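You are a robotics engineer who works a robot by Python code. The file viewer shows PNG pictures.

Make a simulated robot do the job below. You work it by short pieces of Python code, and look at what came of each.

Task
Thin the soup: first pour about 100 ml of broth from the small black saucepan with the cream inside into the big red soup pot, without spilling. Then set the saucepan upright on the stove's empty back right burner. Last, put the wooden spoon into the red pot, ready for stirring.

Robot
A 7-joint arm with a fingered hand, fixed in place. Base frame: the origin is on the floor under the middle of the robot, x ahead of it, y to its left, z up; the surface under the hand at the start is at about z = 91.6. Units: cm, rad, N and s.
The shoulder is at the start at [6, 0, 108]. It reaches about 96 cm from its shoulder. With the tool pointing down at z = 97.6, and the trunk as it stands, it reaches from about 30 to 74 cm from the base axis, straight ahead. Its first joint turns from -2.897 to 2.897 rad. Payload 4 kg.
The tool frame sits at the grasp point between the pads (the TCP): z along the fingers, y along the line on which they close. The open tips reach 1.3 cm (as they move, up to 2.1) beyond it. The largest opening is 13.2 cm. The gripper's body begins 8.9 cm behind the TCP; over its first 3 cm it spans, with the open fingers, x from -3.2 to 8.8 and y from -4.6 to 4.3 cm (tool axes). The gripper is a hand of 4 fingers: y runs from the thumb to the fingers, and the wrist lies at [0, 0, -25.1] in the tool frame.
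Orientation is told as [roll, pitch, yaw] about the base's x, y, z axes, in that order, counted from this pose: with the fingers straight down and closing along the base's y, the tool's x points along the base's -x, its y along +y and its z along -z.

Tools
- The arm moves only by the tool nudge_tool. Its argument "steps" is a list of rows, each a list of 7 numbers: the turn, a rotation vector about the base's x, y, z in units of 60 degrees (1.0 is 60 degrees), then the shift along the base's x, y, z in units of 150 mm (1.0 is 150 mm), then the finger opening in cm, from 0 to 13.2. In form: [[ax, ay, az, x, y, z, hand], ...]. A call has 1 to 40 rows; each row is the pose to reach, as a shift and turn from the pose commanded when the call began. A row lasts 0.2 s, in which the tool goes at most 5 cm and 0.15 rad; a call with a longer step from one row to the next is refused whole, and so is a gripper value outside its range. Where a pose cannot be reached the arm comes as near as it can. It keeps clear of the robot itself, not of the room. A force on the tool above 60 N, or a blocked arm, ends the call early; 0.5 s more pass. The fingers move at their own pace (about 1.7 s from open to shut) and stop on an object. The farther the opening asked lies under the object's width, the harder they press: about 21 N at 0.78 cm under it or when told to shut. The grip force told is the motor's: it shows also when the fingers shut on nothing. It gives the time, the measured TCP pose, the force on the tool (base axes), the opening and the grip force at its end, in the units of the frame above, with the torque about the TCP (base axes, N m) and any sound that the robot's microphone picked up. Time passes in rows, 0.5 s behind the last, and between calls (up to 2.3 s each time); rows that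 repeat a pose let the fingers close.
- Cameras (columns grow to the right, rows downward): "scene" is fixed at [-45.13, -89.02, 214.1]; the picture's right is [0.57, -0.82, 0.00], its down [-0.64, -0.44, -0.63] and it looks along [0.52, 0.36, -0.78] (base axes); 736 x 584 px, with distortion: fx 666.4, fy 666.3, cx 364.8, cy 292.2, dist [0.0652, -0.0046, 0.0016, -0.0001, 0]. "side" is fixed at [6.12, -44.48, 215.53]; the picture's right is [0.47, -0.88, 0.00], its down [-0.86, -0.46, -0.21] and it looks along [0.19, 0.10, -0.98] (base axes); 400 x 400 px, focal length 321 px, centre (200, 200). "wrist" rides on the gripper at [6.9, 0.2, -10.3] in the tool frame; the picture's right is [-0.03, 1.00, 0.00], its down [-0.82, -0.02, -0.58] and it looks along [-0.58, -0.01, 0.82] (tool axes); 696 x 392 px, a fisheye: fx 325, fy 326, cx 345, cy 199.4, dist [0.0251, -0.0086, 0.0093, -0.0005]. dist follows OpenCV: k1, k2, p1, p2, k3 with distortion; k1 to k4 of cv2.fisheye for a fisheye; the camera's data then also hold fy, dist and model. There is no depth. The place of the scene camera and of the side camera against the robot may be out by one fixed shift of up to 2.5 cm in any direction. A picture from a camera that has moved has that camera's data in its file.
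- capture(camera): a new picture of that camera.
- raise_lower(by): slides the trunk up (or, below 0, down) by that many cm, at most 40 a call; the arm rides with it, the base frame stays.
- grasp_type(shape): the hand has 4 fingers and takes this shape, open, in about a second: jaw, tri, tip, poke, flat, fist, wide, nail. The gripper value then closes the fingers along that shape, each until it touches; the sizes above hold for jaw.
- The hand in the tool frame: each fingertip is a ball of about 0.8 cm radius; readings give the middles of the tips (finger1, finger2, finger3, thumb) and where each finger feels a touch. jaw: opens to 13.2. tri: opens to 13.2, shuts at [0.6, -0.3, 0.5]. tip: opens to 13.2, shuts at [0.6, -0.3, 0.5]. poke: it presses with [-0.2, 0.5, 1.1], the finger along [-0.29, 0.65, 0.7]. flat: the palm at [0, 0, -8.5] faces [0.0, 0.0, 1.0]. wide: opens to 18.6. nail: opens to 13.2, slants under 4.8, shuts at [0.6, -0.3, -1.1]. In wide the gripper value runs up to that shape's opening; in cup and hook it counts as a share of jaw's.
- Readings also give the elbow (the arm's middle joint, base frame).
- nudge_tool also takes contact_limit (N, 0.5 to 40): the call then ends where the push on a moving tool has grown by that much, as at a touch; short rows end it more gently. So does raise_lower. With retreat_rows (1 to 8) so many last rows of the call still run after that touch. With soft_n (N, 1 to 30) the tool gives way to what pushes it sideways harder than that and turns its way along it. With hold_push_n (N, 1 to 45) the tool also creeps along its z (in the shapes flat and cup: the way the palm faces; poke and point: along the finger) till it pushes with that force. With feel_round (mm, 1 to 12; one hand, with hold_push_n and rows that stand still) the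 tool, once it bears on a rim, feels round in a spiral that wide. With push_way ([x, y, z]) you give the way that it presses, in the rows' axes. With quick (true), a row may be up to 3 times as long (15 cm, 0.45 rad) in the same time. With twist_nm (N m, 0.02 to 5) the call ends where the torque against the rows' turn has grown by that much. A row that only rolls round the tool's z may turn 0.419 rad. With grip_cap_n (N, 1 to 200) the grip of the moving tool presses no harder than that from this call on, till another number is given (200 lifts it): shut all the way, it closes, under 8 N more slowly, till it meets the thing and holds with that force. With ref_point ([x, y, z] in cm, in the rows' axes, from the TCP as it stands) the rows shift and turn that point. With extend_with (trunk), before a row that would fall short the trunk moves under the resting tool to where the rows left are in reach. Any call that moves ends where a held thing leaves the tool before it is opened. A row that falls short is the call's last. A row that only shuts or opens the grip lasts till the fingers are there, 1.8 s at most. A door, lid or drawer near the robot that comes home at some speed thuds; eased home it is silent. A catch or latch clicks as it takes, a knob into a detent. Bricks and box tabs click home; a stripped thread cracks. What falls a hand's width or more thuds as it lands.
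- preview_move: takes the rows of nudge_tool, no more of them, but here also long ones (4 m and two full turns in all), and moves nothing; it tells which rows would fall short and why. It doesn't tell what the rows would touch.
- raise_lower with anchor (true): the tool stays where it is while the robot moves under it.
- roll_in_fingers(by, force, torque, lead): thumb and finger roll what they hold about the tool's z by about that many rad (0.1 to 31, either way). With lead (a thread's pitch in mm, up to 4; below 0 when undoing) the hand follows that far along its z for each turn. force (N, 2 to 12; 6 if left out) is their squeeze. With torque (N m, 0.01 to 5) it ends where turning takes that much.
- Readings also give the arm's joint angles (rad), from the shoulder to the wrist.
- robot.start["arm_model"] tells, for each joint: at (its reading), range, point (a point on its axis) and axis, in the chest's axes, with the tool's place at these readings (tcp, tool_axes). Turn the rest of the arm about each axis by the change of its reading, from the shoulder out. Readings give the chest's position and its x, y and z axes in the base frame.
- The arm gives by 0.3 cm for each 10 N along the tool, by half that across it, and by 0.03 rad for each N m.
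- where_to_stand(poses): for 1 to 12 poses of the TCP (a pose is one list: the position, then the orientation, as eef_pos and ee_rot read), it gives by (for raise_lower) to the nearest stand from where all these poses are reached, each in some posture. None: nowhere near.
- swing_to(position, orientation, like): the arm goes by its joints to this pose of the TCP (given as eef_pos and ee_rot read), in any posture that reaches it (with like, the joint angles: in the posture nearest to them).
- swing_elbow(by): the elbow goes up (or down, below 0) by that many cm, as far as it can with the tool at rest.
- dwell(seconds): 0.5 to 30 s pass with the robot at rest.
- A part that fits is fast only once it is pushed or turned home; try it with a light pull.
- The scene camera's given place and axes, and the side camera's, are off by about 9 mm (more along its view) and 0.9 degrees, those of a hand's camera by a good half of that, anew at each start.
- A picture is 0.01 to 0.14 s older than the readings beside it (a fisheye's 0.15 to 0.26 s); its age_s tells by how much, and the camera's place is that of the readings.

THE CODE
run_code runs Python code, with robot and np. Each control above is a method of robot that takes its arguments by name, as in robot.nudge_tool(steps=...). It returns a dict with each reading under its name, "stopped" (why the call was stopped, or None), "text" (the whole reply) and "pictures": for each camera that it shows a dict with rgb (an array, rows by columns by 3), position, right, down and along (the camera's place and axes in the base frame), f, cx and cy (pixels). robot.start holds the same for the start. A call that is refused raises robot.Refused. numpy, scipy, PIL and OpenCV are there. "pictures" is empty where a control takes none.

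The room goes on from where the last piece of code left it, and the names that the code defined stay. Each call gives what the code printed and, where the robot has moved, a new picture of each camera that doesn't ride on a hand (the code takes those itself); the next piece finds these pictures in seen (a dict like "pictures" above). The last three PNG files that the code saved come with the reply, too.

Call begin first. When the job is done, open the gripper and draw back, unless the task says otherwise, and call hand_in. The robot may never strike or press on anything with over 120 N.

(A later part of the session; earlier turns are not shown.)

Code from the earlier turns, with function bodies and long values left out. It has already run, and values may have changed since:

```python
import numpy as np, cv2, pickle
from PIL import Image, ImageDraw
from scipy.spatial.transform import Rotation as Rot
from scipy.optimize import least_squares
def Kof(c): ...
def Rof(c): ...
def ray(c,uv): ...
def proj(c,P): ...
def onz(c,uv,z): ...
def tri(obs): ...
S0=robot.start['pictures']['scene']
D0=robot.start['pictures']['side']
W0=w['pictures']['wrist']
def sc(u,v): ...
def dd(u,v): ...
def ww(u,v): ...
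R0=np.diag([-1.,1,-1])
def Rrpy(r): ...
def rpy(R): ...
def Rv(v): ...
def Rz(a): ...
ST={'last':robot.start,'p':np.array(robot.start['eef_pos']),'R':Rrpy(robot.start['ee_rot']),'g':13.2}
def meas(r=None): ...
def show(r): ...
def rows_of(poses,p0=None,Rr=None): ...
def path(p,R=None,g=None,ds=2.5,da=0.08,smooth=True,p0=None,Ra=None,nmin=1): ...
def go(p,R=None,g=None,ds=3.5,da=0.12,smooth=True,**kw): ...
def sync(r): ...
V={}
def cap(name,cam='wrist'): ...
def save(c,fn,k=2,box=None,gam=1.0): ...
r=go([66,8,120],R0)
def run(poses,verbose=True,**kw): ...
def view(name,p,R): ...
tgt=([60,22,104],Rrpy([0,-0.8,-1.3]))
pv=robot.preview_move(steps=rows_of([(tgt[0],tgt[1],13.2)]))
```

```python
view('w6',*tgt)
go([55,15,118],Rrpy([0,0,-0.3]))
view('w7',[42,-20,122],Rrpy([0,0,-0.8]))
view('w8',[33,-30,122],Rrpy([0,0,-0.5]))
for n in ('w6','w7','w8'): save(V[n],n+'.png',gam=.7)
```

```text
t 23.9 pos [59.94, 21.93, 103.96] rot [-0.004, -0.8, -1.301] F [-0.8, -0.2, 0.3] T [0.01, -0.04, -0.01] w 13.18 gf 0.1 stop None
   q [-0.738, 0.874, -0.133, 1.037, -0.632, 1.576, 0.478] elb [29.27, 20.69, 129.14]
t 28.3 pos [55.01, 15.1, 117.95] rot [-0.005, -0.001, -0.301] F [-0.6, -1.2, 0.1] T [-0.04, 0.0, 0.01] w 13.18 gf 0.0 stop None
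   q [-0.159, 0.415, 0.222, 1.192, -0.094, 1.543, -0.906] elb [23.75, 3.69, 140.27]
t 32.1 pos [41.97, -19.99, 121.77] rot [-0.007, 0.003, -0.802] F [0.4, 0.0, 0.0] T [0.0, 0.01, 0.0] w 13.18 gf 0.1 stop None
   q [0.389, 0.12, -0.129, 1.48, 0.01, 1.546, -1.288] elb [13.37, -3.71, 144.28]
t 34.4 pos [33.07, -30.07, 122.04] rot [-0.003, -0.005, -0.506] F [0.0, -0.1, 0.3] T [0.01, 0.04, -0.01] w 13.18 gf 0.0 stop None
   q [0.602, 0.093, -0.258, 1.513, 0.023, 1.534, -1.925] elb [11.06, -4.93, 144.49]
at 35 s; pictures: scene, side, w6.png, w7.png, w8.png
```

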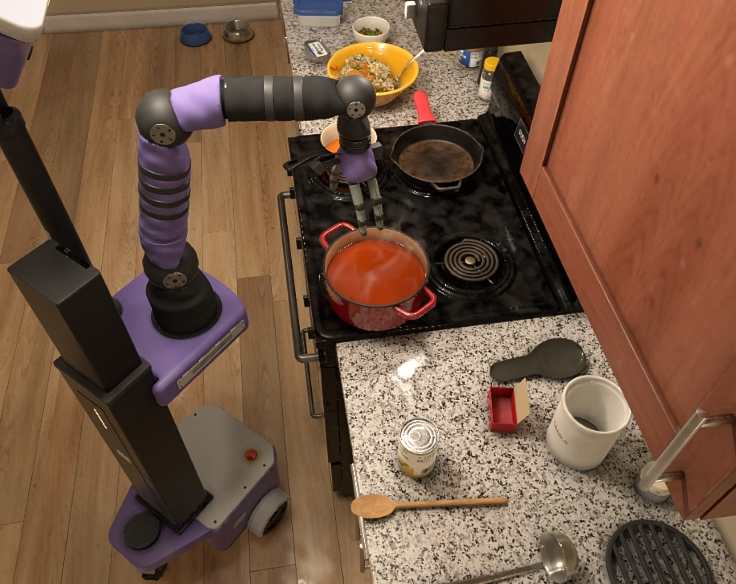

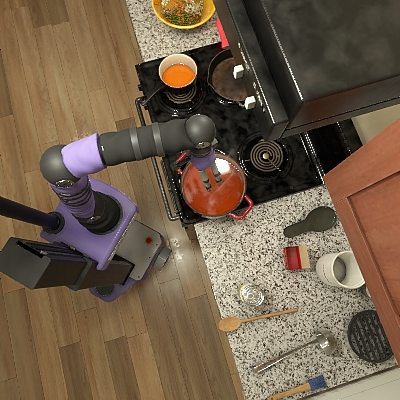

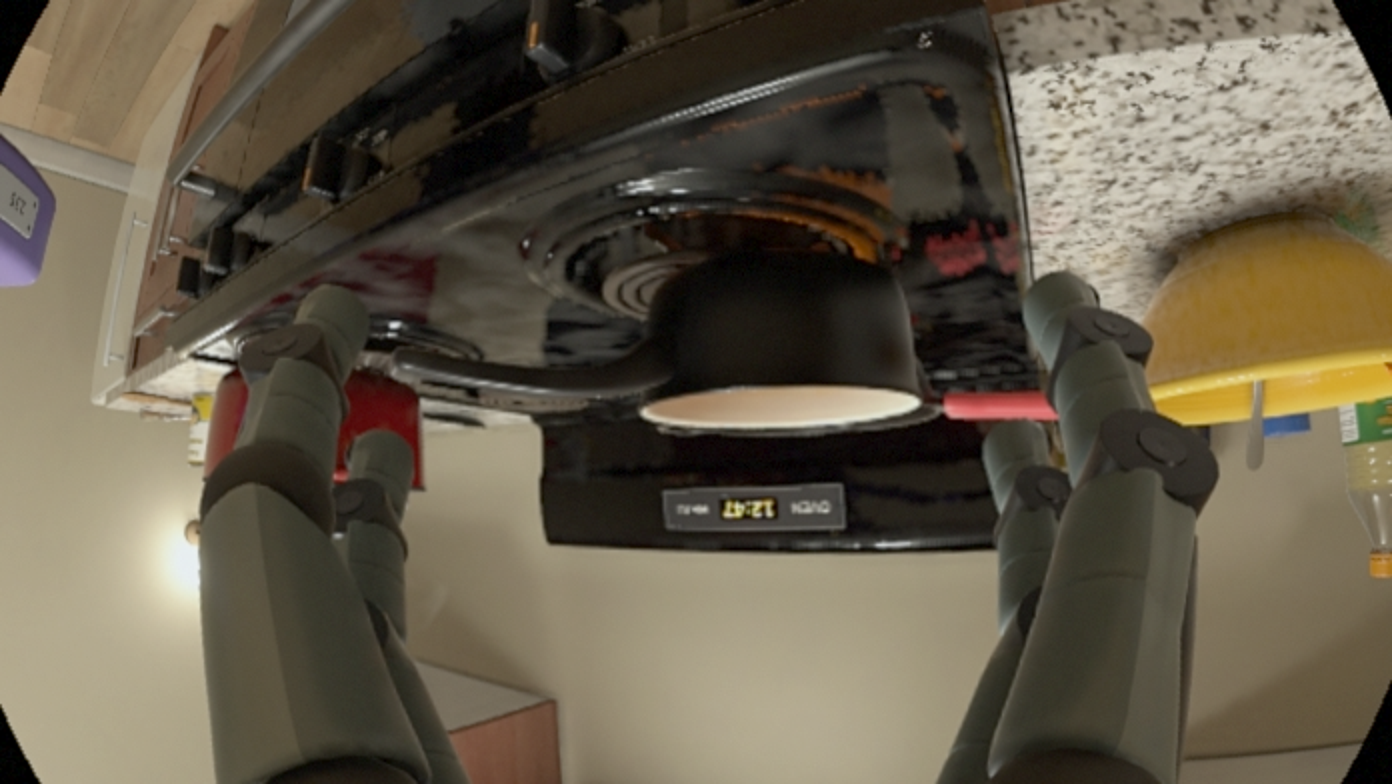

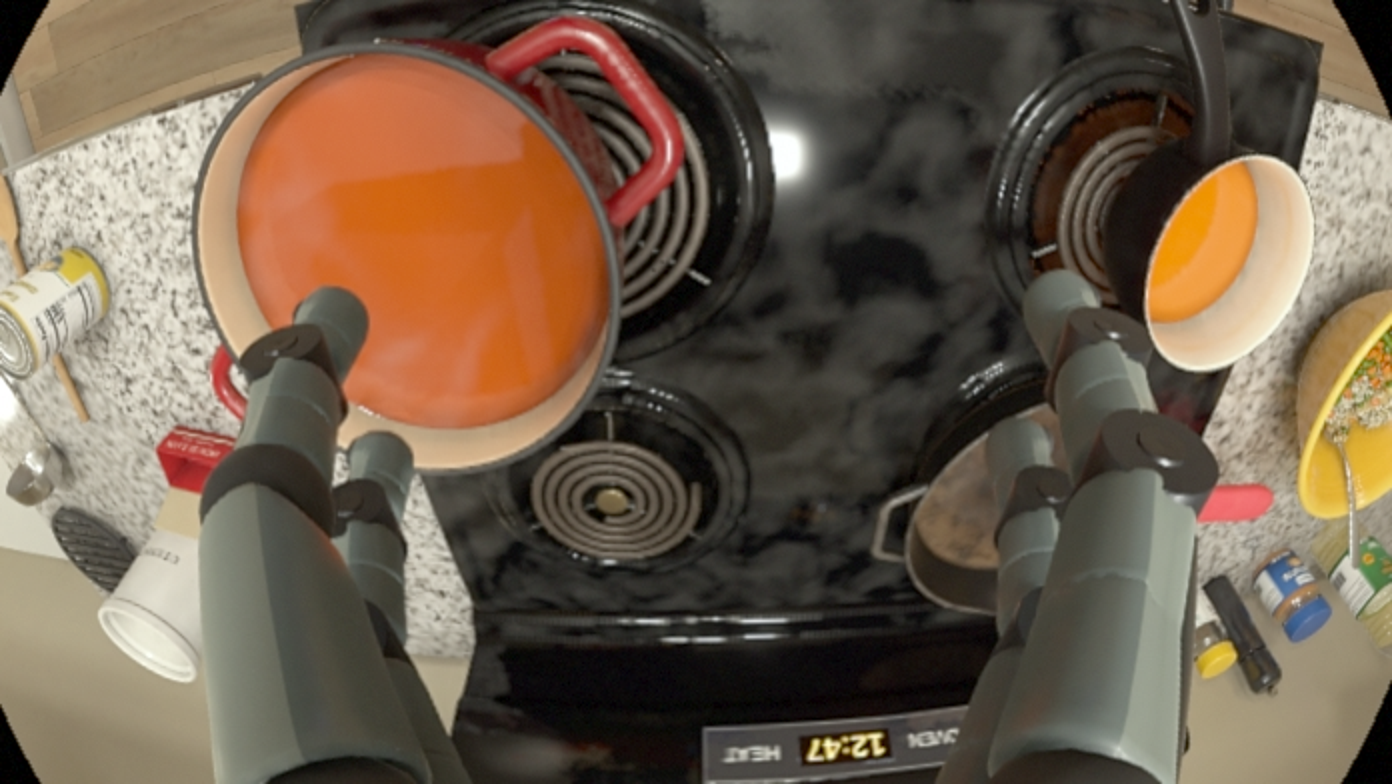

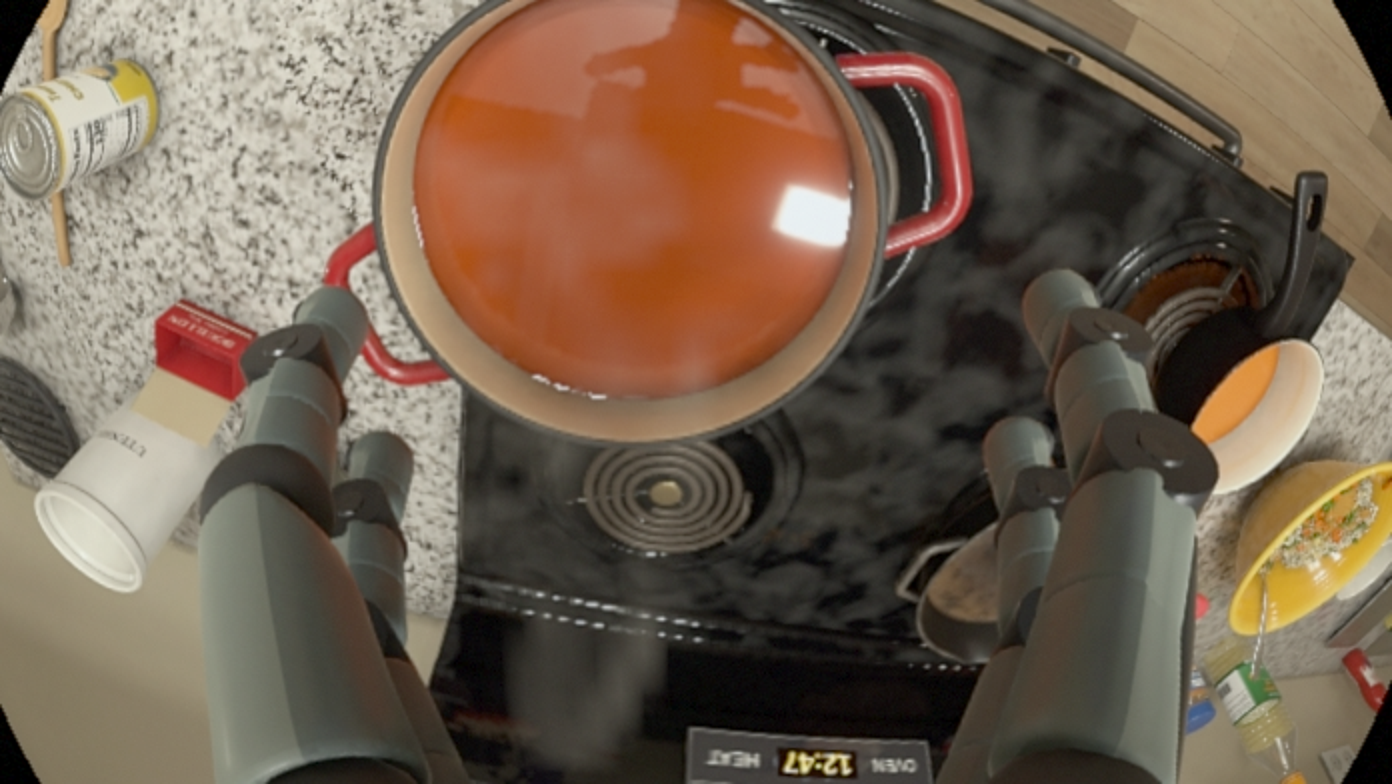

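```python
print(onz(S0,[(521,170),(600,340),(685,520)],138.5), onz(D0,[dd(975,525),dd(1200,1105)],138.5))
view('w9',[12,-52,118],Rrpy([0,0,-1.5]))
view('w10',[-4,-60,112],Rrpy([0,0,-0.9]))
view('w11',[2,-62,112],Rrpy([0,0,-2.3]))
for n in ('w9','w10','w11'): save(V[n],n+'.png',gam=1)
```

```text
[[  42.338  -61.152  138.5  ]
 [  16.53   -85.672  138.5  ]
 [  -1.485 -102.678  138.5  ]] [[ 41.487 -60.922 138.5  ]
 [  8.384 -93.132 138.5  ]]
t 38.1 pos [12.14, -52.01, 117.86] rot [-0.002, -0.004, -1.505] F [-0.2, 0.3, -0.7] T [0.0, -0.02, 0.0] w 13.18 gf 0.1 stop None
   q [1.114, 0.487, -0.571, 1.145, 0.253, 1.576, -1.693] elb [13.02, -18.62, 139.08]
t 40.8 pos [-3.95, -60.09, 111.84] rot [-0.006, 0.001, -0.902] F [0.5, 0.0, 0.2] T [0.0, 0.0, -0.01] w 13.18 gf 0.1 stop None
   q [1.564, 0.766, -0.417, 0.812, 0.281, 1.6, -2.531] elb [4.5, -28.14, 132.01]
t 45.2 pos [2.17, -61.78, 111.91] rot [-0.007, 0.0, -2.302] F [0.5, -0.7, 0.5] T [0.0, -0.03, -0.01] w 13.18 gf 0.0 stop None
   q [1.422, 0.869, -0.649, 0.668, 0.478, 1.703, -1.08] elb [8.21, -30.18, 129.54]
at 46 s; pictures: scene, side, w9.png, w10.png, w11.png
```

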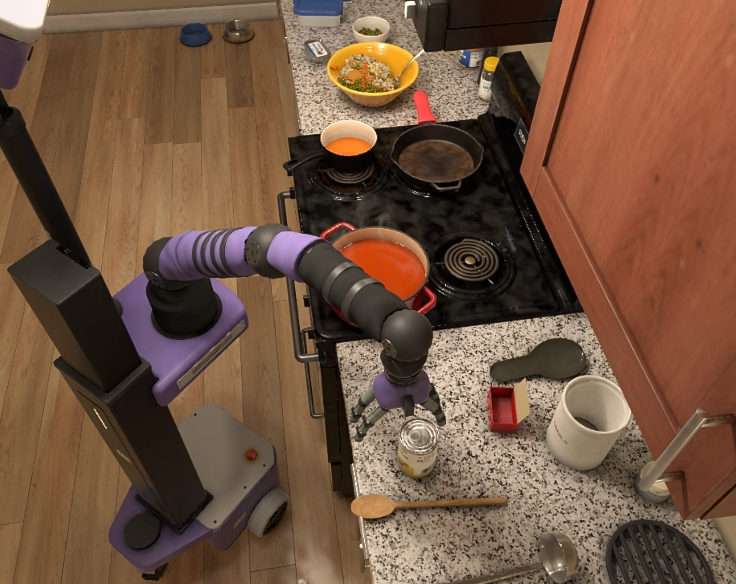

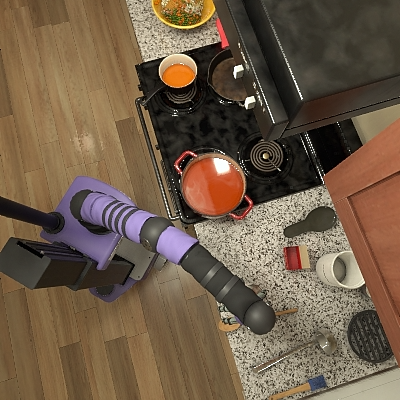

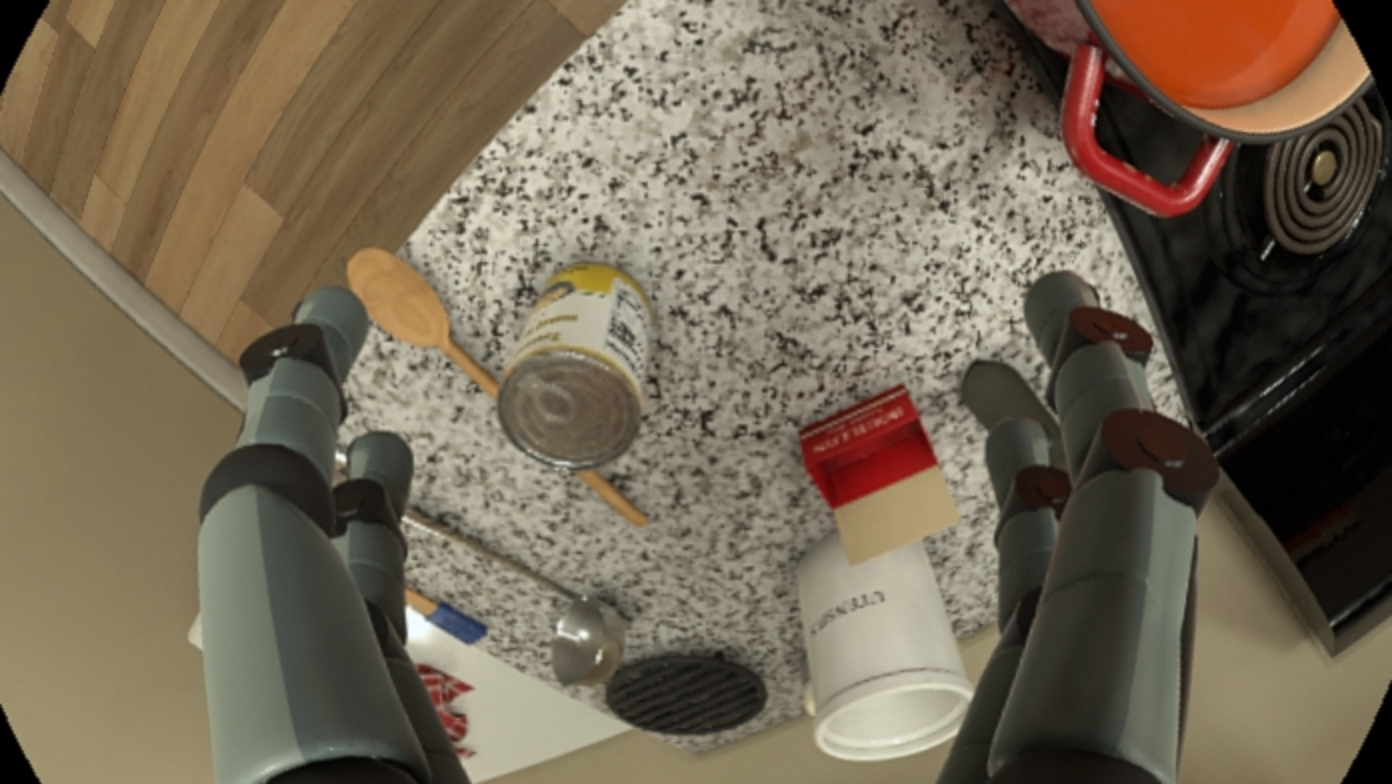

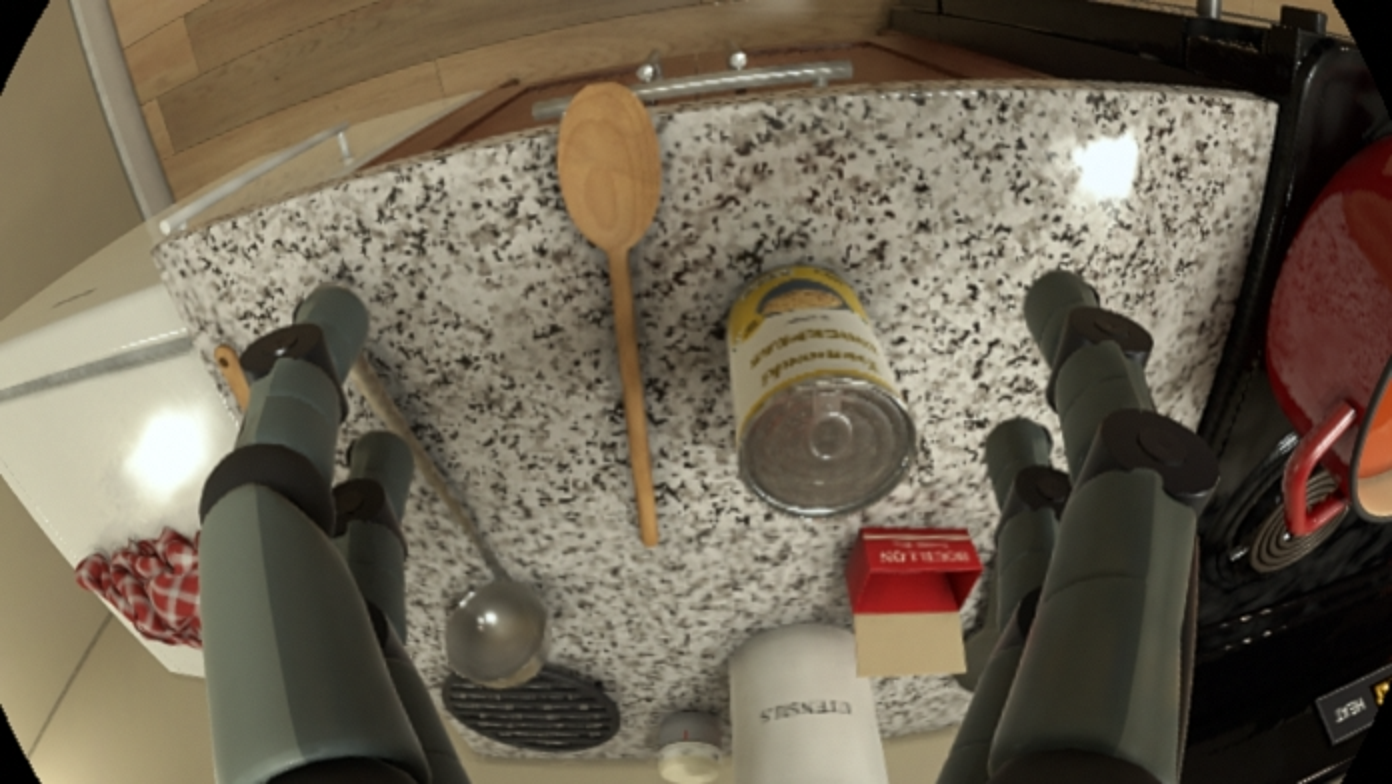

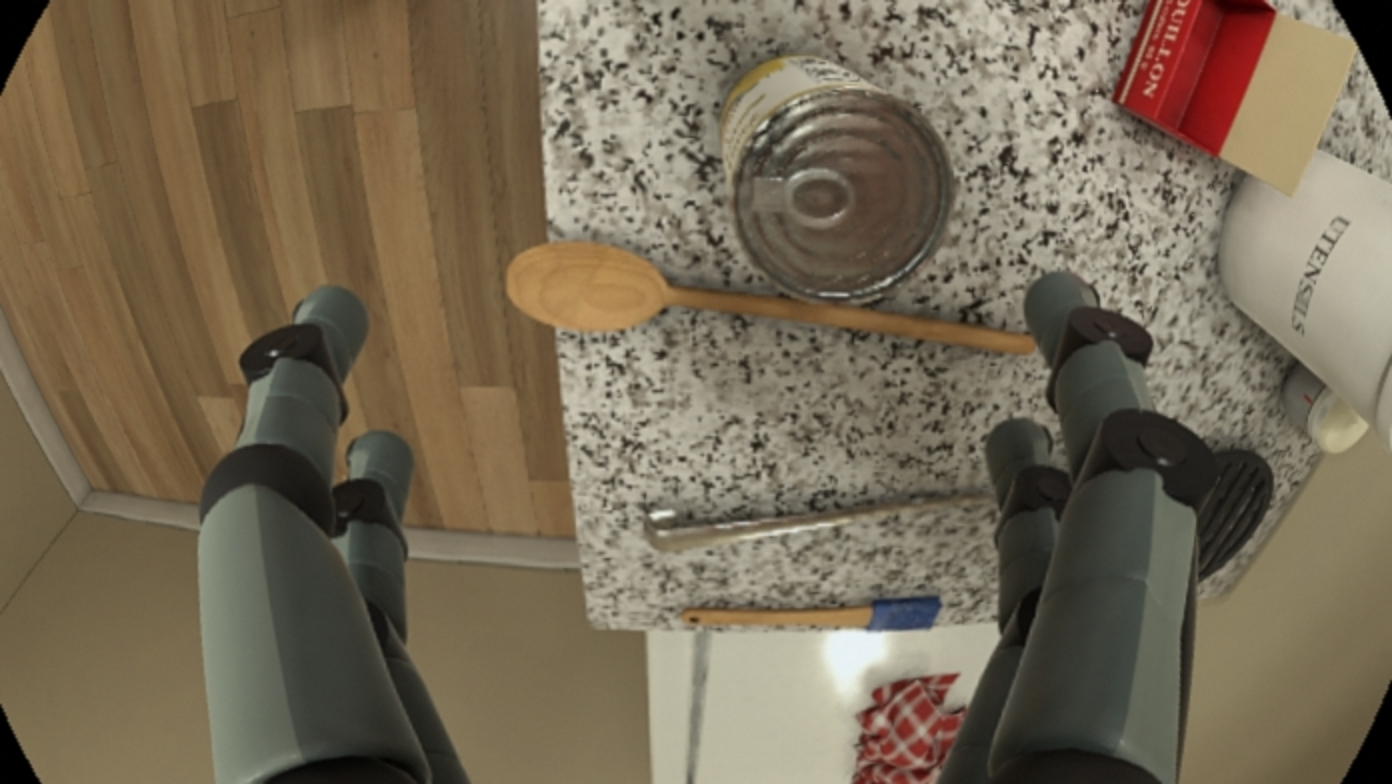

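```python
# finger mask (static, hand open)
fm=np.ones((392,696),np.uint8)*255
cv2.fillPoly(fm,[np.array([[145,138],[190,138],[190,210],[212,215],[212,320],[240,392],[95,392],[95,235],[115,170]])],0)
cv2.fillPoly(fm,[np.array([[508,130],[555,130],[582,165],[582,205],[615,225],[605,392],[465,392],[495,310],[488,210],[518,200]])],0)
def ortho(c,x0,y0,W,H,res,z,mask=None):
    X,Y=np.meshgrid(x0+np.arange(W)*res,y0-np.arange(H)*res)
    P=np.c_[X.ravel(),Y.ravel(),np.full(X.size,z)]
    uv=proj(c,P).astype(np.float32).reshape(H,W,2)
    im=cv2.remap(c['rgb'],uv[...,0],uv[...,1],cv2.INTER_CUBIC)
    m=cv2.remap(fm if mask is None else mask,uv[...,0],uv[...,1],cv2.INTER_NEAREST)
    return im,m,uv
sift=cv2.SIFT_create(6000,contrastThreshold=0.02)
e_u=np.array([.7209,.6930,0]);e_v=np.array([.6930,-.7209,0]);O=np.array([19.3,-32.1,0])
def feats(c,x0,y0):
    im,m,uv=ortho(c,x0,y0,700,700,0.1,91.6)
    kp,de=sift.detectAndCompute(cv2.cvtColor(im,cv2.COLOR_RGB2GRAY),cv2.erode(m,np.ones((9,9))))
    xy=np.array([k.pt for k in kp]); P=np.c_[x0+xy[:,0]*.1,y0-xy[:,1]*.1,np.full(len(xy),91.6)]
    return P,de
M=[]
for grp,(x0,y0) in ((['w7','w8','w9','w10','w11'],(-25,-30)),(['w1','w2','w3','w4','w5','w6'],(60,50))):
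    F={n:feats(V[n],x0,y0) for n in grp}
    for i,a in enumerate(grp):
        for b in grp[i+1:]:
            mm=cv2.BFMatcher().knnMatch(F[a][1],F[b][1],k=2)
            g=[(m.queryIdx,m.trainIdx) for m,n in mm if m.distance<.8*n.distance and np.linalg.norm(F[a][0][m.queryIdx]-F[b][0][m.trainIdx])<3]
            if len(g)<12: continue
            g=np.array(g);Pa=F[a][0][g[:,0]];Pb=F[b][0][g[:,1]]
            Hh,inl=cv2.findHomography(Pa[:,:2],Pb[:,:2],cv2.RANSAC,0.15); inl=inl.ravel()>0
            print(a,b,len(g),inl.sum(),(Pa-Pb)[inl].mean(0))
            if inl.sum()>=12: M.append((a,b,proj(V[a],Pa[inl]),proj(V[b],Pb[inl])))
for n,c in V.items(): print(n,(c['position']-c['tp'])@c['tR'],c['along']@c['tR'])
```

```text
w7 w8 478 436 [0.028 0.138 0.   ]
w7 w9 194 180 [0.417 0.501 0.   ]
w7 w10 109 86 [0.372 0.491 0.   ]
w7 w11 47 40 [0.713 0.484 0.   ]
w8 w9 694 671 [0.37  0.349 0.   ]
w8 w10 407 390 [0.326 0.333 0.   ]
w8 w11 110 91 [0.666 0.252 0.   ]
w9 w10 998 973 [-0.061 -0.03   0.   ]
w9 w11 518 474 [ 0.268 -0.081  0.   ]
w10 w11 811 786 [ 0.338 -0.041  0.   ]
w1 w2 474 353 [-0.243 -0.075  0.   ]
w1 w3 415 306 [-0.023 -0.007  0.   ]
w1 w4 180 139 [ 0.062 -0.034  0.   ]
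w1 w5 359 299 [-0.074 -0.094  0.   ]
w1 w6 204 188 [ 0.458 -0.347  0.   ]
w2 w3 456 399 [0.22  0.064 0.   ]
w2 w4 387 378 [0.31  0.046 0.   ]
w2 w5 387 352 [ 0.166 -0.018  0.   ]
w2 w6 317 307 [ 0.692 -0.257  0.   ]
w3 w4 171 156 [ 0.077 -0.045  0.   ]
w3 w5 299 232 [-0.042 -0.089  0.   ]
w3 w6 229 217 [ 0.478 -0.334  0.   ]
w4 w5 144 122 [-0.154 -0.07   0.   ]
w4 w6 168 166 [ 0.379 -0.292  0.   ]
w5 w6 180 163 [ 0.526 -0.245  0.   ]
w0 [  6.89    0.217 -10.336] [-0.58  -0.014  0.815]
w1 [  6.87    0.237 -10.286] [-0.578 -0.016  0.816]
w2 [  6.779   0.173 -10.4  ] [-0.577 -0.017  0.816]
w3 [  6.841   0.047 -10.284] [-0.579 -0.014  0.815]
w4 [  6.957   0.272 -10.178] [-0.579 -0.012  0.815]
w5 [  7.042  -0.042 -10.291] [-0.577 -0.014  0.816]
w6 [  7.032   0.325 -10.184] [-0.578 -0.015  0.816]
w7 [  6.793   0.19  -10.358] [-0.578 -0.014  0.816]
w8 [  6.743   0.161 -10.405] [-0.576 -0.013  0.817]
w9 [  6.842   0.152 -10.488] [-0.577 -0.015  0.817]
w10 [  6.888   0.201 -10.425] [-0.579 -0.015  0.815]
w11 [  6.795   0.24  -10.322] [-0.577 -0.016  0.817]
at 46 s; pictures: none, as the robot has not moved
```

```python
names=[f'w{i}' for i in range(1,12)]
def adj(c,m,dv=np.zeros(6)):
    c2=dict(c); Rc=Rof(c).T  # cam->base
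    Rn=Rv(dv[3:])@Rc@Rv(m[3:6]); c2['position']=c['position']+Rc@m[:3]+dv[:3]
    c2['right'],c2['down'],c2['along']=Rn.T; return c2
rng=np.random.default_rng(0)
MM=[]
for a,b,ua,ub in M:
    i=rng.permutation(len(ua))[:60]; MM.append((a,b,ray(V[a],ua[i])@Rof(V[a]).T,ray(V[b],ub[i])@Rof(V[b]).T))
def res(x):
    m=x[:6];z=x[6];C={n:adj(V[n],m,x[7+6*i:13+6*i]) for i,n in enumerate(names)};o=[]
    for a,b,da,db in MM:
        A=da@Rof(C[a]);B=db@Rof(C[b]);ta=(z-C[a]['position'][2])/A[:,2];tb=(z-C[b]['position'][2])/B[:,2]
        o.append(((C[a]['position']+A*ta[:,None]-C[b]['position']-B*tb[:,None])[:,:2]/0.1).ravel())
    o.append(m/np.array([.4,.4,.4,.008,.008,.008]));o.append([(z-91.6)/.3])
    o.append(x[7:]/np.tile([.08,.08,.08,.002,.002,.002],len(names)))
    return np.concatenate(o)
x0=np.zeros(7+6*len(names));x0[6]=91.6
sol=least_squares(res,x0,loss='soft_l1',f_scale=2); xs=sol.x
print(xs[:7],np.sqrt(np.mean(res(xs)**2)));print(xs[7:].reshape(-1,6))
MO=xs[:6]
C={n:adj(V[n],MO,xs[7+6*i:13+6*i]) for i,n in enumerate(names)}; C['w0']=adj(V['w0'],MO)
print('burner',tri([(C['w7'],ww(611,502)),(C['w8'],ww(666,492)),(C['w1'],ww(96,260)),(C['w3'],ww(18,275)),(C['w9'],ww(1324,166))]))
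print('hole',tri([(C['w1'],ww(693,164)),(C['w3'],ww(753,131)),(C['w4'],ww(519,232)),(C['w5'],ww(917,215)),(C['w8'],ww(1314,211))]))
print('endA',tri([(C['w1'],ww(679,111)),(C['w3'],ww(735,56)),(C['w4'],ww(463,205)),(C['w5'],ww(955,170))]))
print('endB',tri([(C['w1'],ww(728,125)),(C['w3'],ww(808,77)),(C['w4'],ww(511,163)),(C['w5'],ww(968,224))]))
# fingertips check
c=C['w3'];p,R=c['tp'],c['tR']
im=cv2.resize(c['rgb'],None,fx=2,fy=2,interpolation=cv2.INTER_CUBIC)
for f in robot.start['fingertips']:
    u=proj(c,p+R@np.array(f))[0]*2+.5; cv2.circle(im,tuple(np.int32(u)),3,(255,0,0),-1)
save(im,'a.png',1)
```

```text
[-0.096 -0.351  0.015  0.001  0.003 -0.001 91.122] 0.4512544755551663
[[ 0.035 -0.044 -0.043  0.001 -0.001  0.001]
 [-0.056 -0.023 -0.07   0.001  0.     0.001]
 [-0.021  0.047 -0.    -0.    -0.    -0.   ]
 [-0.023 -0.026  0.082 -0.002  0.002 -0.002]
 [ 0.007  0.071  0.031  0.001  0.002  0.001]
 [ 0.059 -0.019  0.04  -0.001 -0.001  0.001]
 [-0.013 -0.042  0.085 -0.     0.003  0.001]
 [-0.004 -0.012  0.019 -0.001  0.001 -0.001]
 [-0.033  0.055 -0.031 -0.    -0.002 -0.001]
 [-0.014  0.008 -0.055 -0.     0.     0.001]
 [ 0.068 -0.008 -0.022  0.     0.001  0.   ]]
burner (array([ 57.561, -46.838,  93.454]), [0.1, 0.08, 0.13, 0.09, 0.09])
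hole (array([ 53.675,   6.075, 100.815]), [0.08, 0.02, 0.05, 0.09, 0.04])
endA (array([ 50.99 ,   5.484, 100.274]), [0.02, 0.01, 0.04, 0.03])
endB (array([ 51.787,   8.118, 100.198]), [0.12, 0.04, 0.11, 0.1])
at 46 s; pictures: a.png
```

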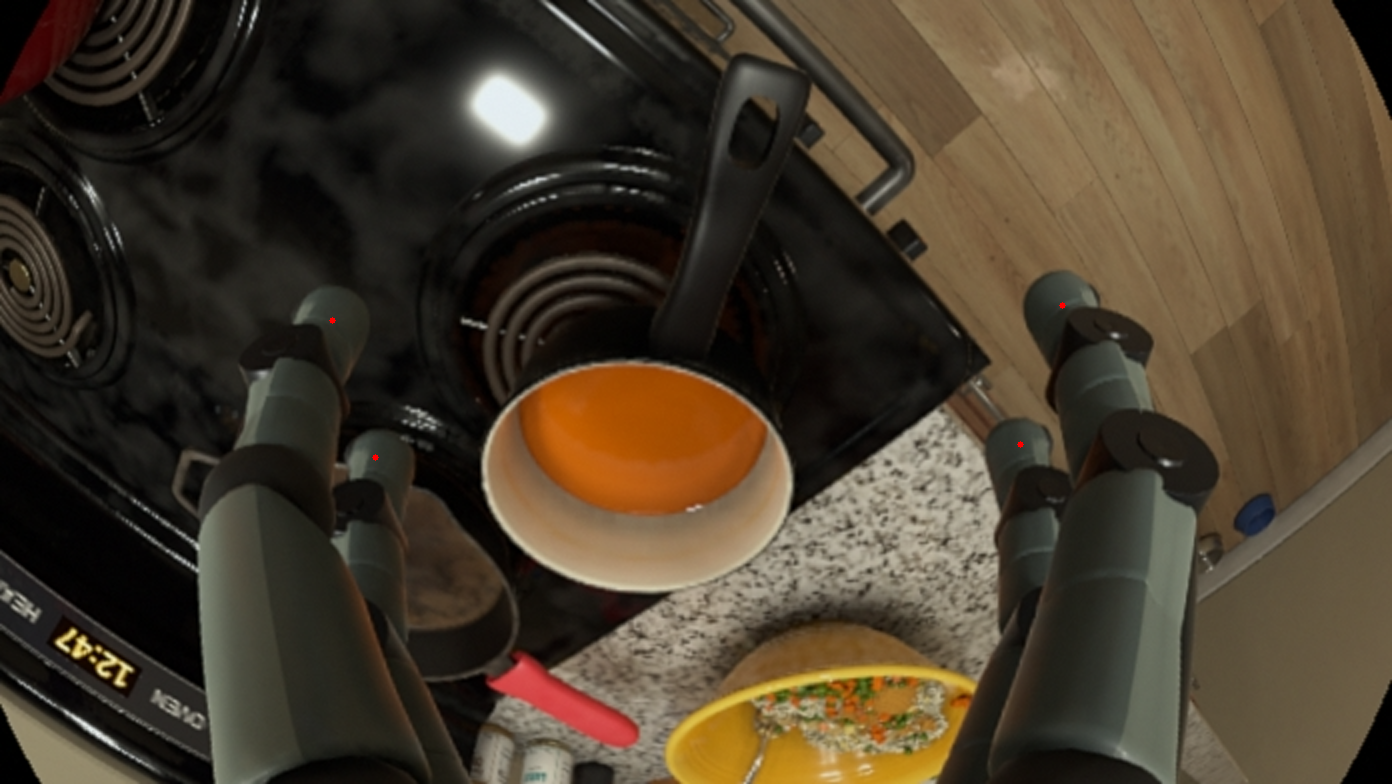

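```python
from scipy.ndimage import map_coordinates, gaussian_filter
def circ(x,n=120,a0=0,a1=2*np.pi):
    a=np.linspace(a0,a1,n,endpoint=False); return np.c_[x[0]+x[3]*np.cos(a),x[1]+x[3]*np.sin(a),np.full(n,x[2])]
def fitcirc(obs,x0):
    rs=[(c['position'],ray(c,uv)) for c,uv in obs]
    def f(x):
        o=[]
        for p,d in rs:
            t=(x[2]-p[2])/d[:,2];Q=p+d*t[:,None]; e=Q[:,:2]-x[:2]; rr=np.linalg.norm(e,axis=1)
            nn=e/rr[:,None]; k=np.abs(d[:,2])/np.sqrt(d[:,2]**2+((d[:,:2]*nn).sum(1))**2)
            o.append((rr-x[3])*k)
        return np.concatenate(o)
    s=least_squares(f,x0,loss='soft_l1',f_scale=.05); return s.x,np.median(np.abs(f(s.x)))
def contour(mask):
    cs,_=cv2.findContours(mask.astype(np.uint8),cv2.RETR_EXTERNAL,cv2.CHAIN_APPROX_NONE); return cs
def blob(c,fn,seed,k=4):
    im=cv2.resize(c['rgb'],None,fx=k,fy=k,interpolation=cv2.INTER_CUBIC); m=fn(im).astype(np.uint8)
    m=cv2.morphologyEx(m,cv2.MORPH_OPEN,np.ones((3,3)))
    n,l=cv2.connectedComponents(m); L=l[int(seed[1]*k),int(seed[0]*k)]
    cs=max(contour(l==L),key=len)[:,0,:]; return (cs[::6]+.5)/k-.5
def sat(im): 
    f=im.astype(float); return (f[...,0]-f[...,2])/(f[...,0]+1)
obs=[];
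for n,seed in (('w1',(620,390)),('w2',(560,230)),('w3',(640,440)),('w4',(750,440)),('w5',(580,300)),('w7',(1200,245))):
    c=C[n]; uv=blob(c,lambda im:(im[...,0]>70)&(im[...,0].astype(int)-im[...,2]>5),ww(*seed))
    # keep the points near a first guess of the rim
    Q=onz(c,uv,101.5); print(n,len(uv),Q.min(0),Q.max(0)); obs.append((c,uv))
save(C['w2'],'a.png',4,box=(170,30,380,220));save(C['w6'],'b.png',4,box=(170,90,490,240),gam=.5)
```

```text
w1 205 [ 62.654  -6.987 101.5  ] [ 78.05    8.355 101.5  ]
w2 280 [ 62.936  -6.924 101.5  ] [ 78.221   8.349 101.5  ]
w3 1823 [ 44.694 -19.579 101.5  ] [201.875 182.198 101.5  ]
w4 244 [ 62.802  -6.711 101.5  ] [ 78.132   8.58  101.5  ]
w5 1900 [ -1.465  -7.159 101.5  ] [121.612 280.326 101.5  ]
w7 767 [ 55.094 -35.012 101.5  ] [344.195  18.066 101.5  ]
at 46 s; pictures: a.png, b.png
```

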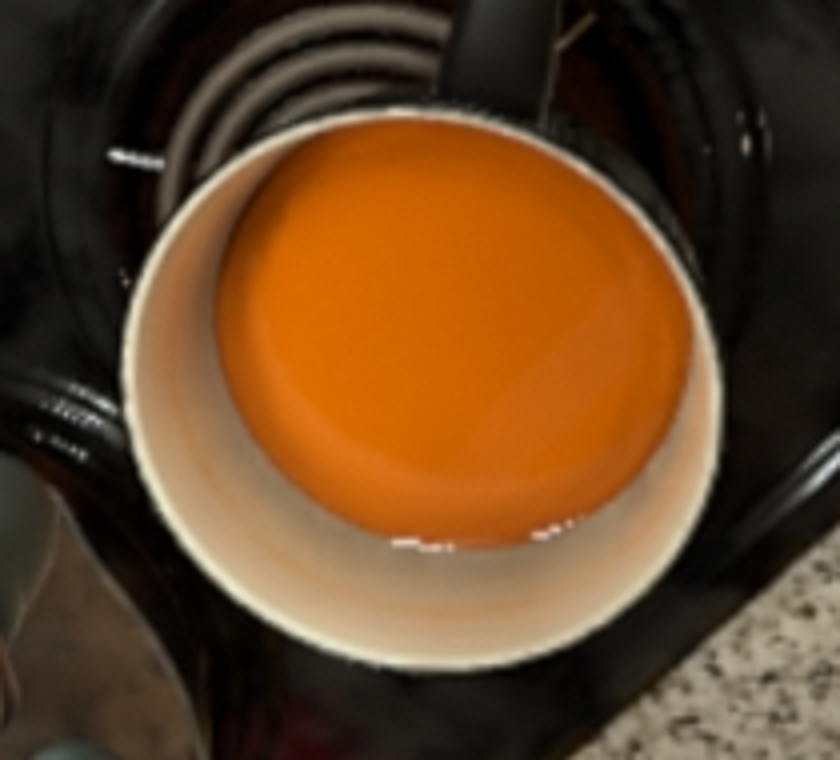

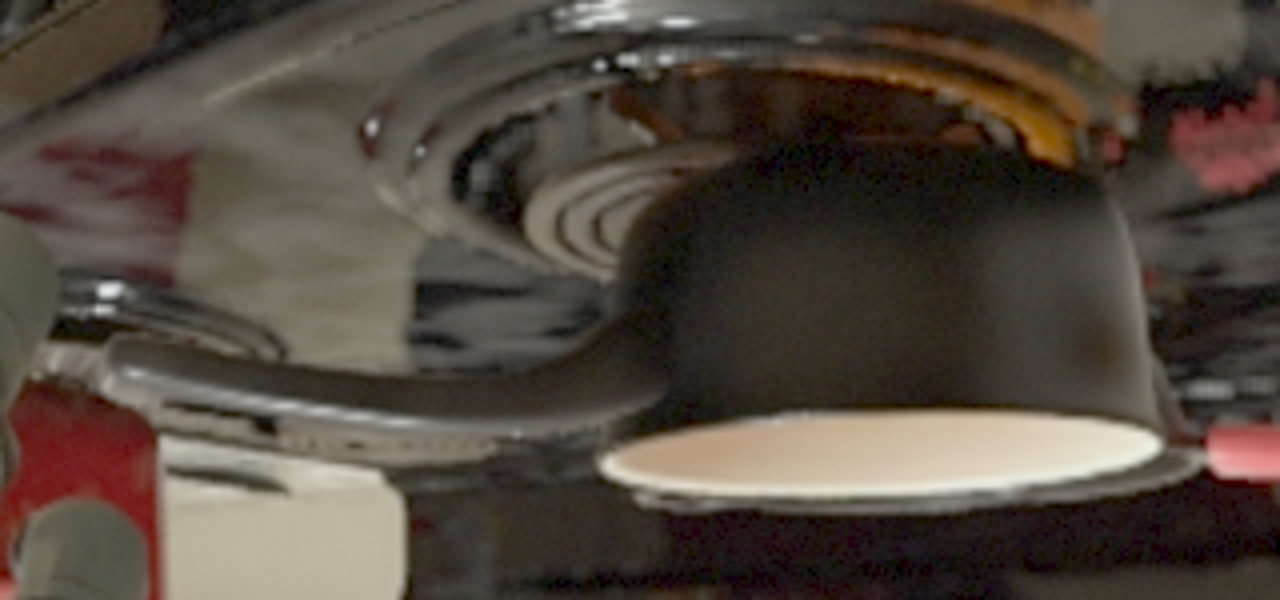

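```python
ob=[]
for c,uv in obs:
    Q=onz(c,uv,101.5); k=np.abs(np.linalg.norm(Q[:,:2]-[70.5,.75],axis=1)-7.65)<.5; ob.append((c,uv[k]))
ob.append((C['w6'],blob(C['w6'],lambda im:(im[...,0]>90),ww(780,408))))
rim,e=fitcirc(ob,[70.5,.75,101.5,7.6]);print('rim',rim,e)
ol=[]
for n,seed in (('w1',(620,390)),('w2',(560,230)),('w3',(640,440)),('w4',(750,440)),('w5',(580,300)),('w7',(1200,245))):
    c=C[n]; uv=blob(c,lambda im:(sat(im)>.66)&(im[...,0]>80),ww(*seed))
    Q=onz(c,uv,rim[2]); k=np.linalg.norm(Q[:,:2]-rim[:2],axis=1)<rim[3]-.8; ol.append((c,uv[k]))
liq,e=fitcirc(ol,[70.5,.75,96,6.5]);print('liq',liq,e)
for o in ol:
    Q=onz(o[0],o[1],liq[2]); print(np.median(np.linalg.norm(Q[:,:2]-liq[:2],axis=1)))
# pot
pp={'w7':[(194,220),(215,135),(260,80),(380,43),(500,80),(580,165),(621,290),(600,385),(540,447),(450,472),(205,300)],
    'w8':[(373,200),(395,110),(450,30),(400,305),(480,400),(630,445),(760,415),(860,310),(886,210),(860,110),(800,25)],
    'w0':[(181,70),(200,160),(260,225),(345,252),(440,222),(495,150),(514,70)],
    'w9':[(1085,20),(1140,90),(1240,143),(1330,120)]}
pot,e=fitcirc([(C[n],np.array([ww(*q) for q in v])) for n,v in pp.items()],[35,-35,105,12]);print('pot',pot,e)
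os_=[]
for n,seed in (('w0',(350,100)),('w7',(420,240)),('w8',(630,200)),('w9',(1220,40))):
    c=C[n]; uv=blob(c,lambda im:(sat(im)>.62)&(im[...,0]>80)&(im[...,1]>30),ww(*seed))
    Q=onz(c,uv,pot[2]); k=(np.linalg.norm(Q[:,:2]-pot[:2],axis=1)<pot[3]-1.3)&(uv[:,1]>3); os_.append((c,uv[k]))
soup,e=fitcirc(os_,[pot[0],pot[1],101,11]);print('soup',soup,e)
hd=np.array([51.39,6.8,0])-np.r_[rim[:2],0]; hd/=np.linalg.norm(hd); print(hd,np.arctan2(hd[1],hd[0]))
hn=np.cross([0,0,1],hd)
def planeview(c,o,a,b,ar,br,res=0.025,gam=.6):
    A,B=np.meshgrid(np.arange(ar[0],ar[1],res),np.arange(br[1],br[0],-res))
    P=o+A.ravel()[:,None]*a+B.ravel()[:,None]*b
    uv=proj(c,P).astype(np.float32).reshape(*A.shape,2)
    im=cv2.remap(c['rgb'],uv[...,0],uv[...,1],cv2.INTER_CUBIC); im=(255*(im/255.)**gam).astype(np.uint8)
    ov=im.copy()
    for t in range(int(np.ceil(ar[0])),int(ar[1])+1):
        x=int((t-ar[0])/res); cv2.line(ov,(x,0),(x,im.shape[0]),(0,255,255),1); cv2.putText(im,str(t),(x+2,12),0,.4,(0,255,0),1); cv2.putText(ov,str(t),(x+2,12),0,.4,(0,255,0),1)
    for t in range(int(np.ceil(br[0])),int(br[1])+1):
        y=int((br[1]-t)/res); cv2.line(ov,(0,y),(im.shape[1],y),(0,255,255),1); cv2.putText(im,str(t),(2,y-2),0,.4,(0,255,0),1); cv2.putText(ov,str(t),(2,y-2),0,.4,(0,255,0),1)
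    return cv2.addWeighted(im,.75,ov,.25,0)
o=np.r_[rim[:2],0];ez=np.array([0,0,1.])
save(planeview(C['w6'],o,hd,ez,(-10,23),(91,105),gam=.45),'a.png',1)
save(np.vstack([planeview(C[n],o+ez*100.7,hd,hn,(-10,23),(-4,4)) for n in('w3','w5','w4')]),'b.png',1)
```

```text
rim [ 70.79    0.598 100.975   7.785] 0.024999297103729584
liq [70.726  0.554 95.363  7.039] 0.037488240445668106
7.020126192082801
7.03585027039808
7.087253903959705
7.065847527455746
7.062623486819499
6.9522130906919735
pot [ 34.435 -34.57  104.551  12.019] 0.059907002697035625
soup [ 34.678 -35.115 101.192  10.702] 0.31920809818232754
[-0.953  0.305  0.   ] 2.8321713705894367
at 46 s; pictures: a.png, b.png
```

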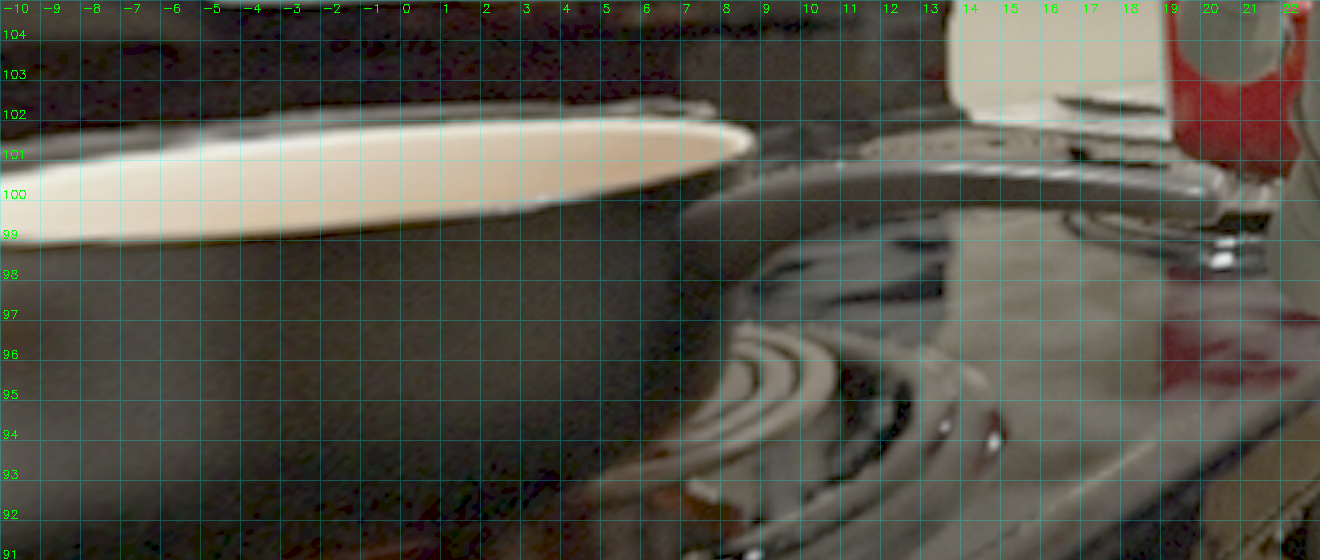

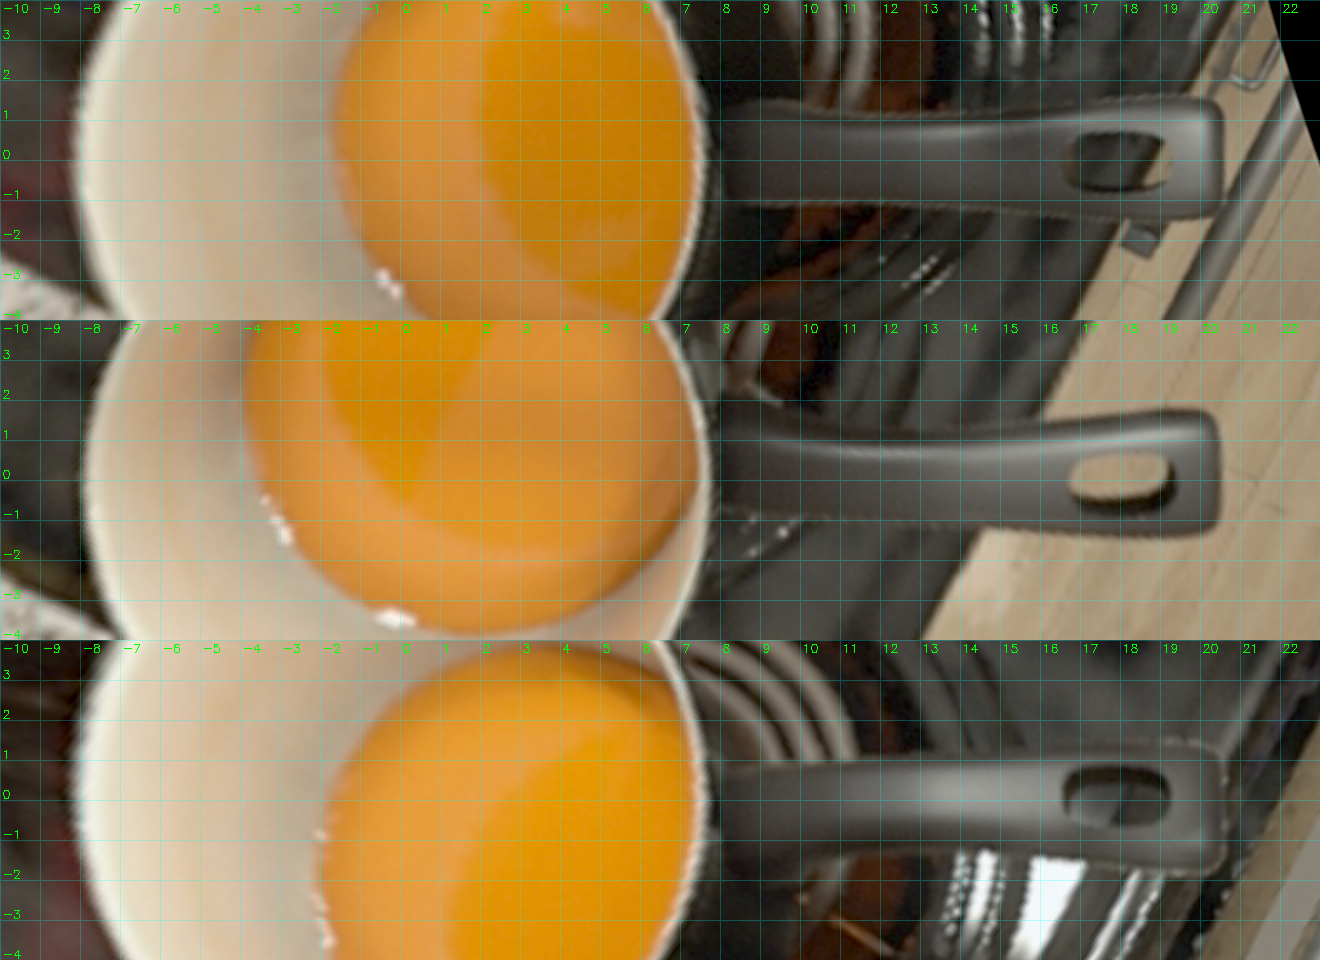

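```python
pickle.dump((V,C,MO,rim,liq,pot),open('cal.pkl','wb'))
go([12,-50,120],Rrpy([0,0,-1.4]))
go([40,-20,120],Rrpy([0,0,-0.7]))
yaw0=np.arctan2(-hd[1],-hd[0]); print(yaw0)
Rg=Rrpy([0,0,yaw0])
pg=np.r_[rim[:2],0]+hd*11.3+hn*0.1
go(pg+[0,0,110],Rg)
run([(ST['p'],ST['R'],2.3)]*2)
r=robot.dwell(seconds=10);print(r['text'])
r=robot.dwell(seconds=10);print(r['text'])
save(cap('t'),'a.png',gam=.7)
s=cap('s','scene');save(s,'b.png',6,box=(250,40,420,210),gam=.8)
```

```text
t 48.4 pos [12.1, -49.95, 119.82] rot [-0.002, -0.005, -1.401] F [-0.9, -0.7, 0.8] T [0.0, -0.02, -0.04] w 13.18 gf 0.2 stop None
   q [1.114, 0.415, -0.525, 1.178, 0.202, 1.592, -1.766] elb [12.17, -17.03, 140.44]
t 52.5 pos [40.01, -19.93, 119.9] rot [-0.008, -0.001, -0.703] F [-0.1, -0.1, -0.6] T [0.03, -0.04, -0.02] w 13.18 gf 0.1 stop None
   q [0.435, 0.066, -0.096, 1.6, -0.002, 1.473, -1.398] elb [11.66, -3.03, 144.75]
-0.3094212830003567
t 56.0 pos [59.98, 3.92, 109.9] rot [-0.001, -0.001, -0.316] F [0.1, 0.7, -0.5] T [-0.01, -0.01, 0.0] w 13.18 gf 0.1 stop None
   q [0.0, 0.504, 0.115, 1.283, -0.061, 1.358, -1.141] elb [27.27, 0.25, 138.8]
  !! ['mean force: [0.15, -0.09, -0.14]']
t 58.8 pos [59.99, 3.9, 109.87] rot [-0.001, -0.001, -0.316] F [0.3, 0.4, -0.3] T [-0.04, 0.01, 0.01] w 2.18 gf 0.1 stop None
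   q [0.0, 0.504, 0.115, 1.285, -0.059, 1.356, -1.141] elb [27.27, 0.25, 138.8]
clock: 68.8
eef_pos: [59.99, 3.9, 109.87]
ee_rot: [-0.001, -0.001, -0.316]
wrist_force: [-0.3, 0.0, 0.2]
mean force: [-0.06, 0.04, -0.01]
ft_torque: [0.02, -0.02, 0.0]
gripper_width: 2.23
grasp_force: 0.0
shape: jaw
fingertips: [[1.75, 1.88, 0.47], [-1.8, 1.94, 0.47], [-1.82, -1.89, 0.48], [1.86, -1.89, 0.52]]
joint angles: [0.0, 0.504, 0.115, 1.285, -0.059, 1.356, -1.141]
elbow: [27.27, 0.25, 138.8]
trunk travel left (down, up): [-52.5, 6.5]
chest position: [-0.03, -0.06, 107.98]
chest axes: [[1.0, -0.0001, -0.0002], [0.0001, 1.0, 0.0], [0.0002, 0.0, 1.0]]
clock: 78.8
eef_pos: [59.99, 3.9, 109.87]
ee_rot: [-0.001, -0.001, -0.316]
wrist_force: [-0.5, -0.5, 0.4]
mean force: [0.12, 0.06, -0.07]
ft_torque: [0.02, -0.01, 0.0]
gripper_width: 2.23
grasp_force: 0.1
shape: jaw
fingertips: [[1.75, 1.88, 0.47], [-1.8, 1.94, 0.47], [-1.82, -1.89, 0.48], [1.86, -1.89, 0.52]]
joint angles: [0.0, 0.504, 0.115, 1.285, -0.059, 1.356, -1.141]
elbow: [27.27, 0.25, 138.8]
trunk travel left (down, up): [-52.5, 6.5]
chest position: [-0.03, -0.05, 107.98]
chest axes: [[1.0, -0.0001, -0.0002], [0.0001, 1.0, 0.0], [0.0002, 0.0, 1.0]]
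at 79 s; pictures: scene, side, a.png, b.png
```

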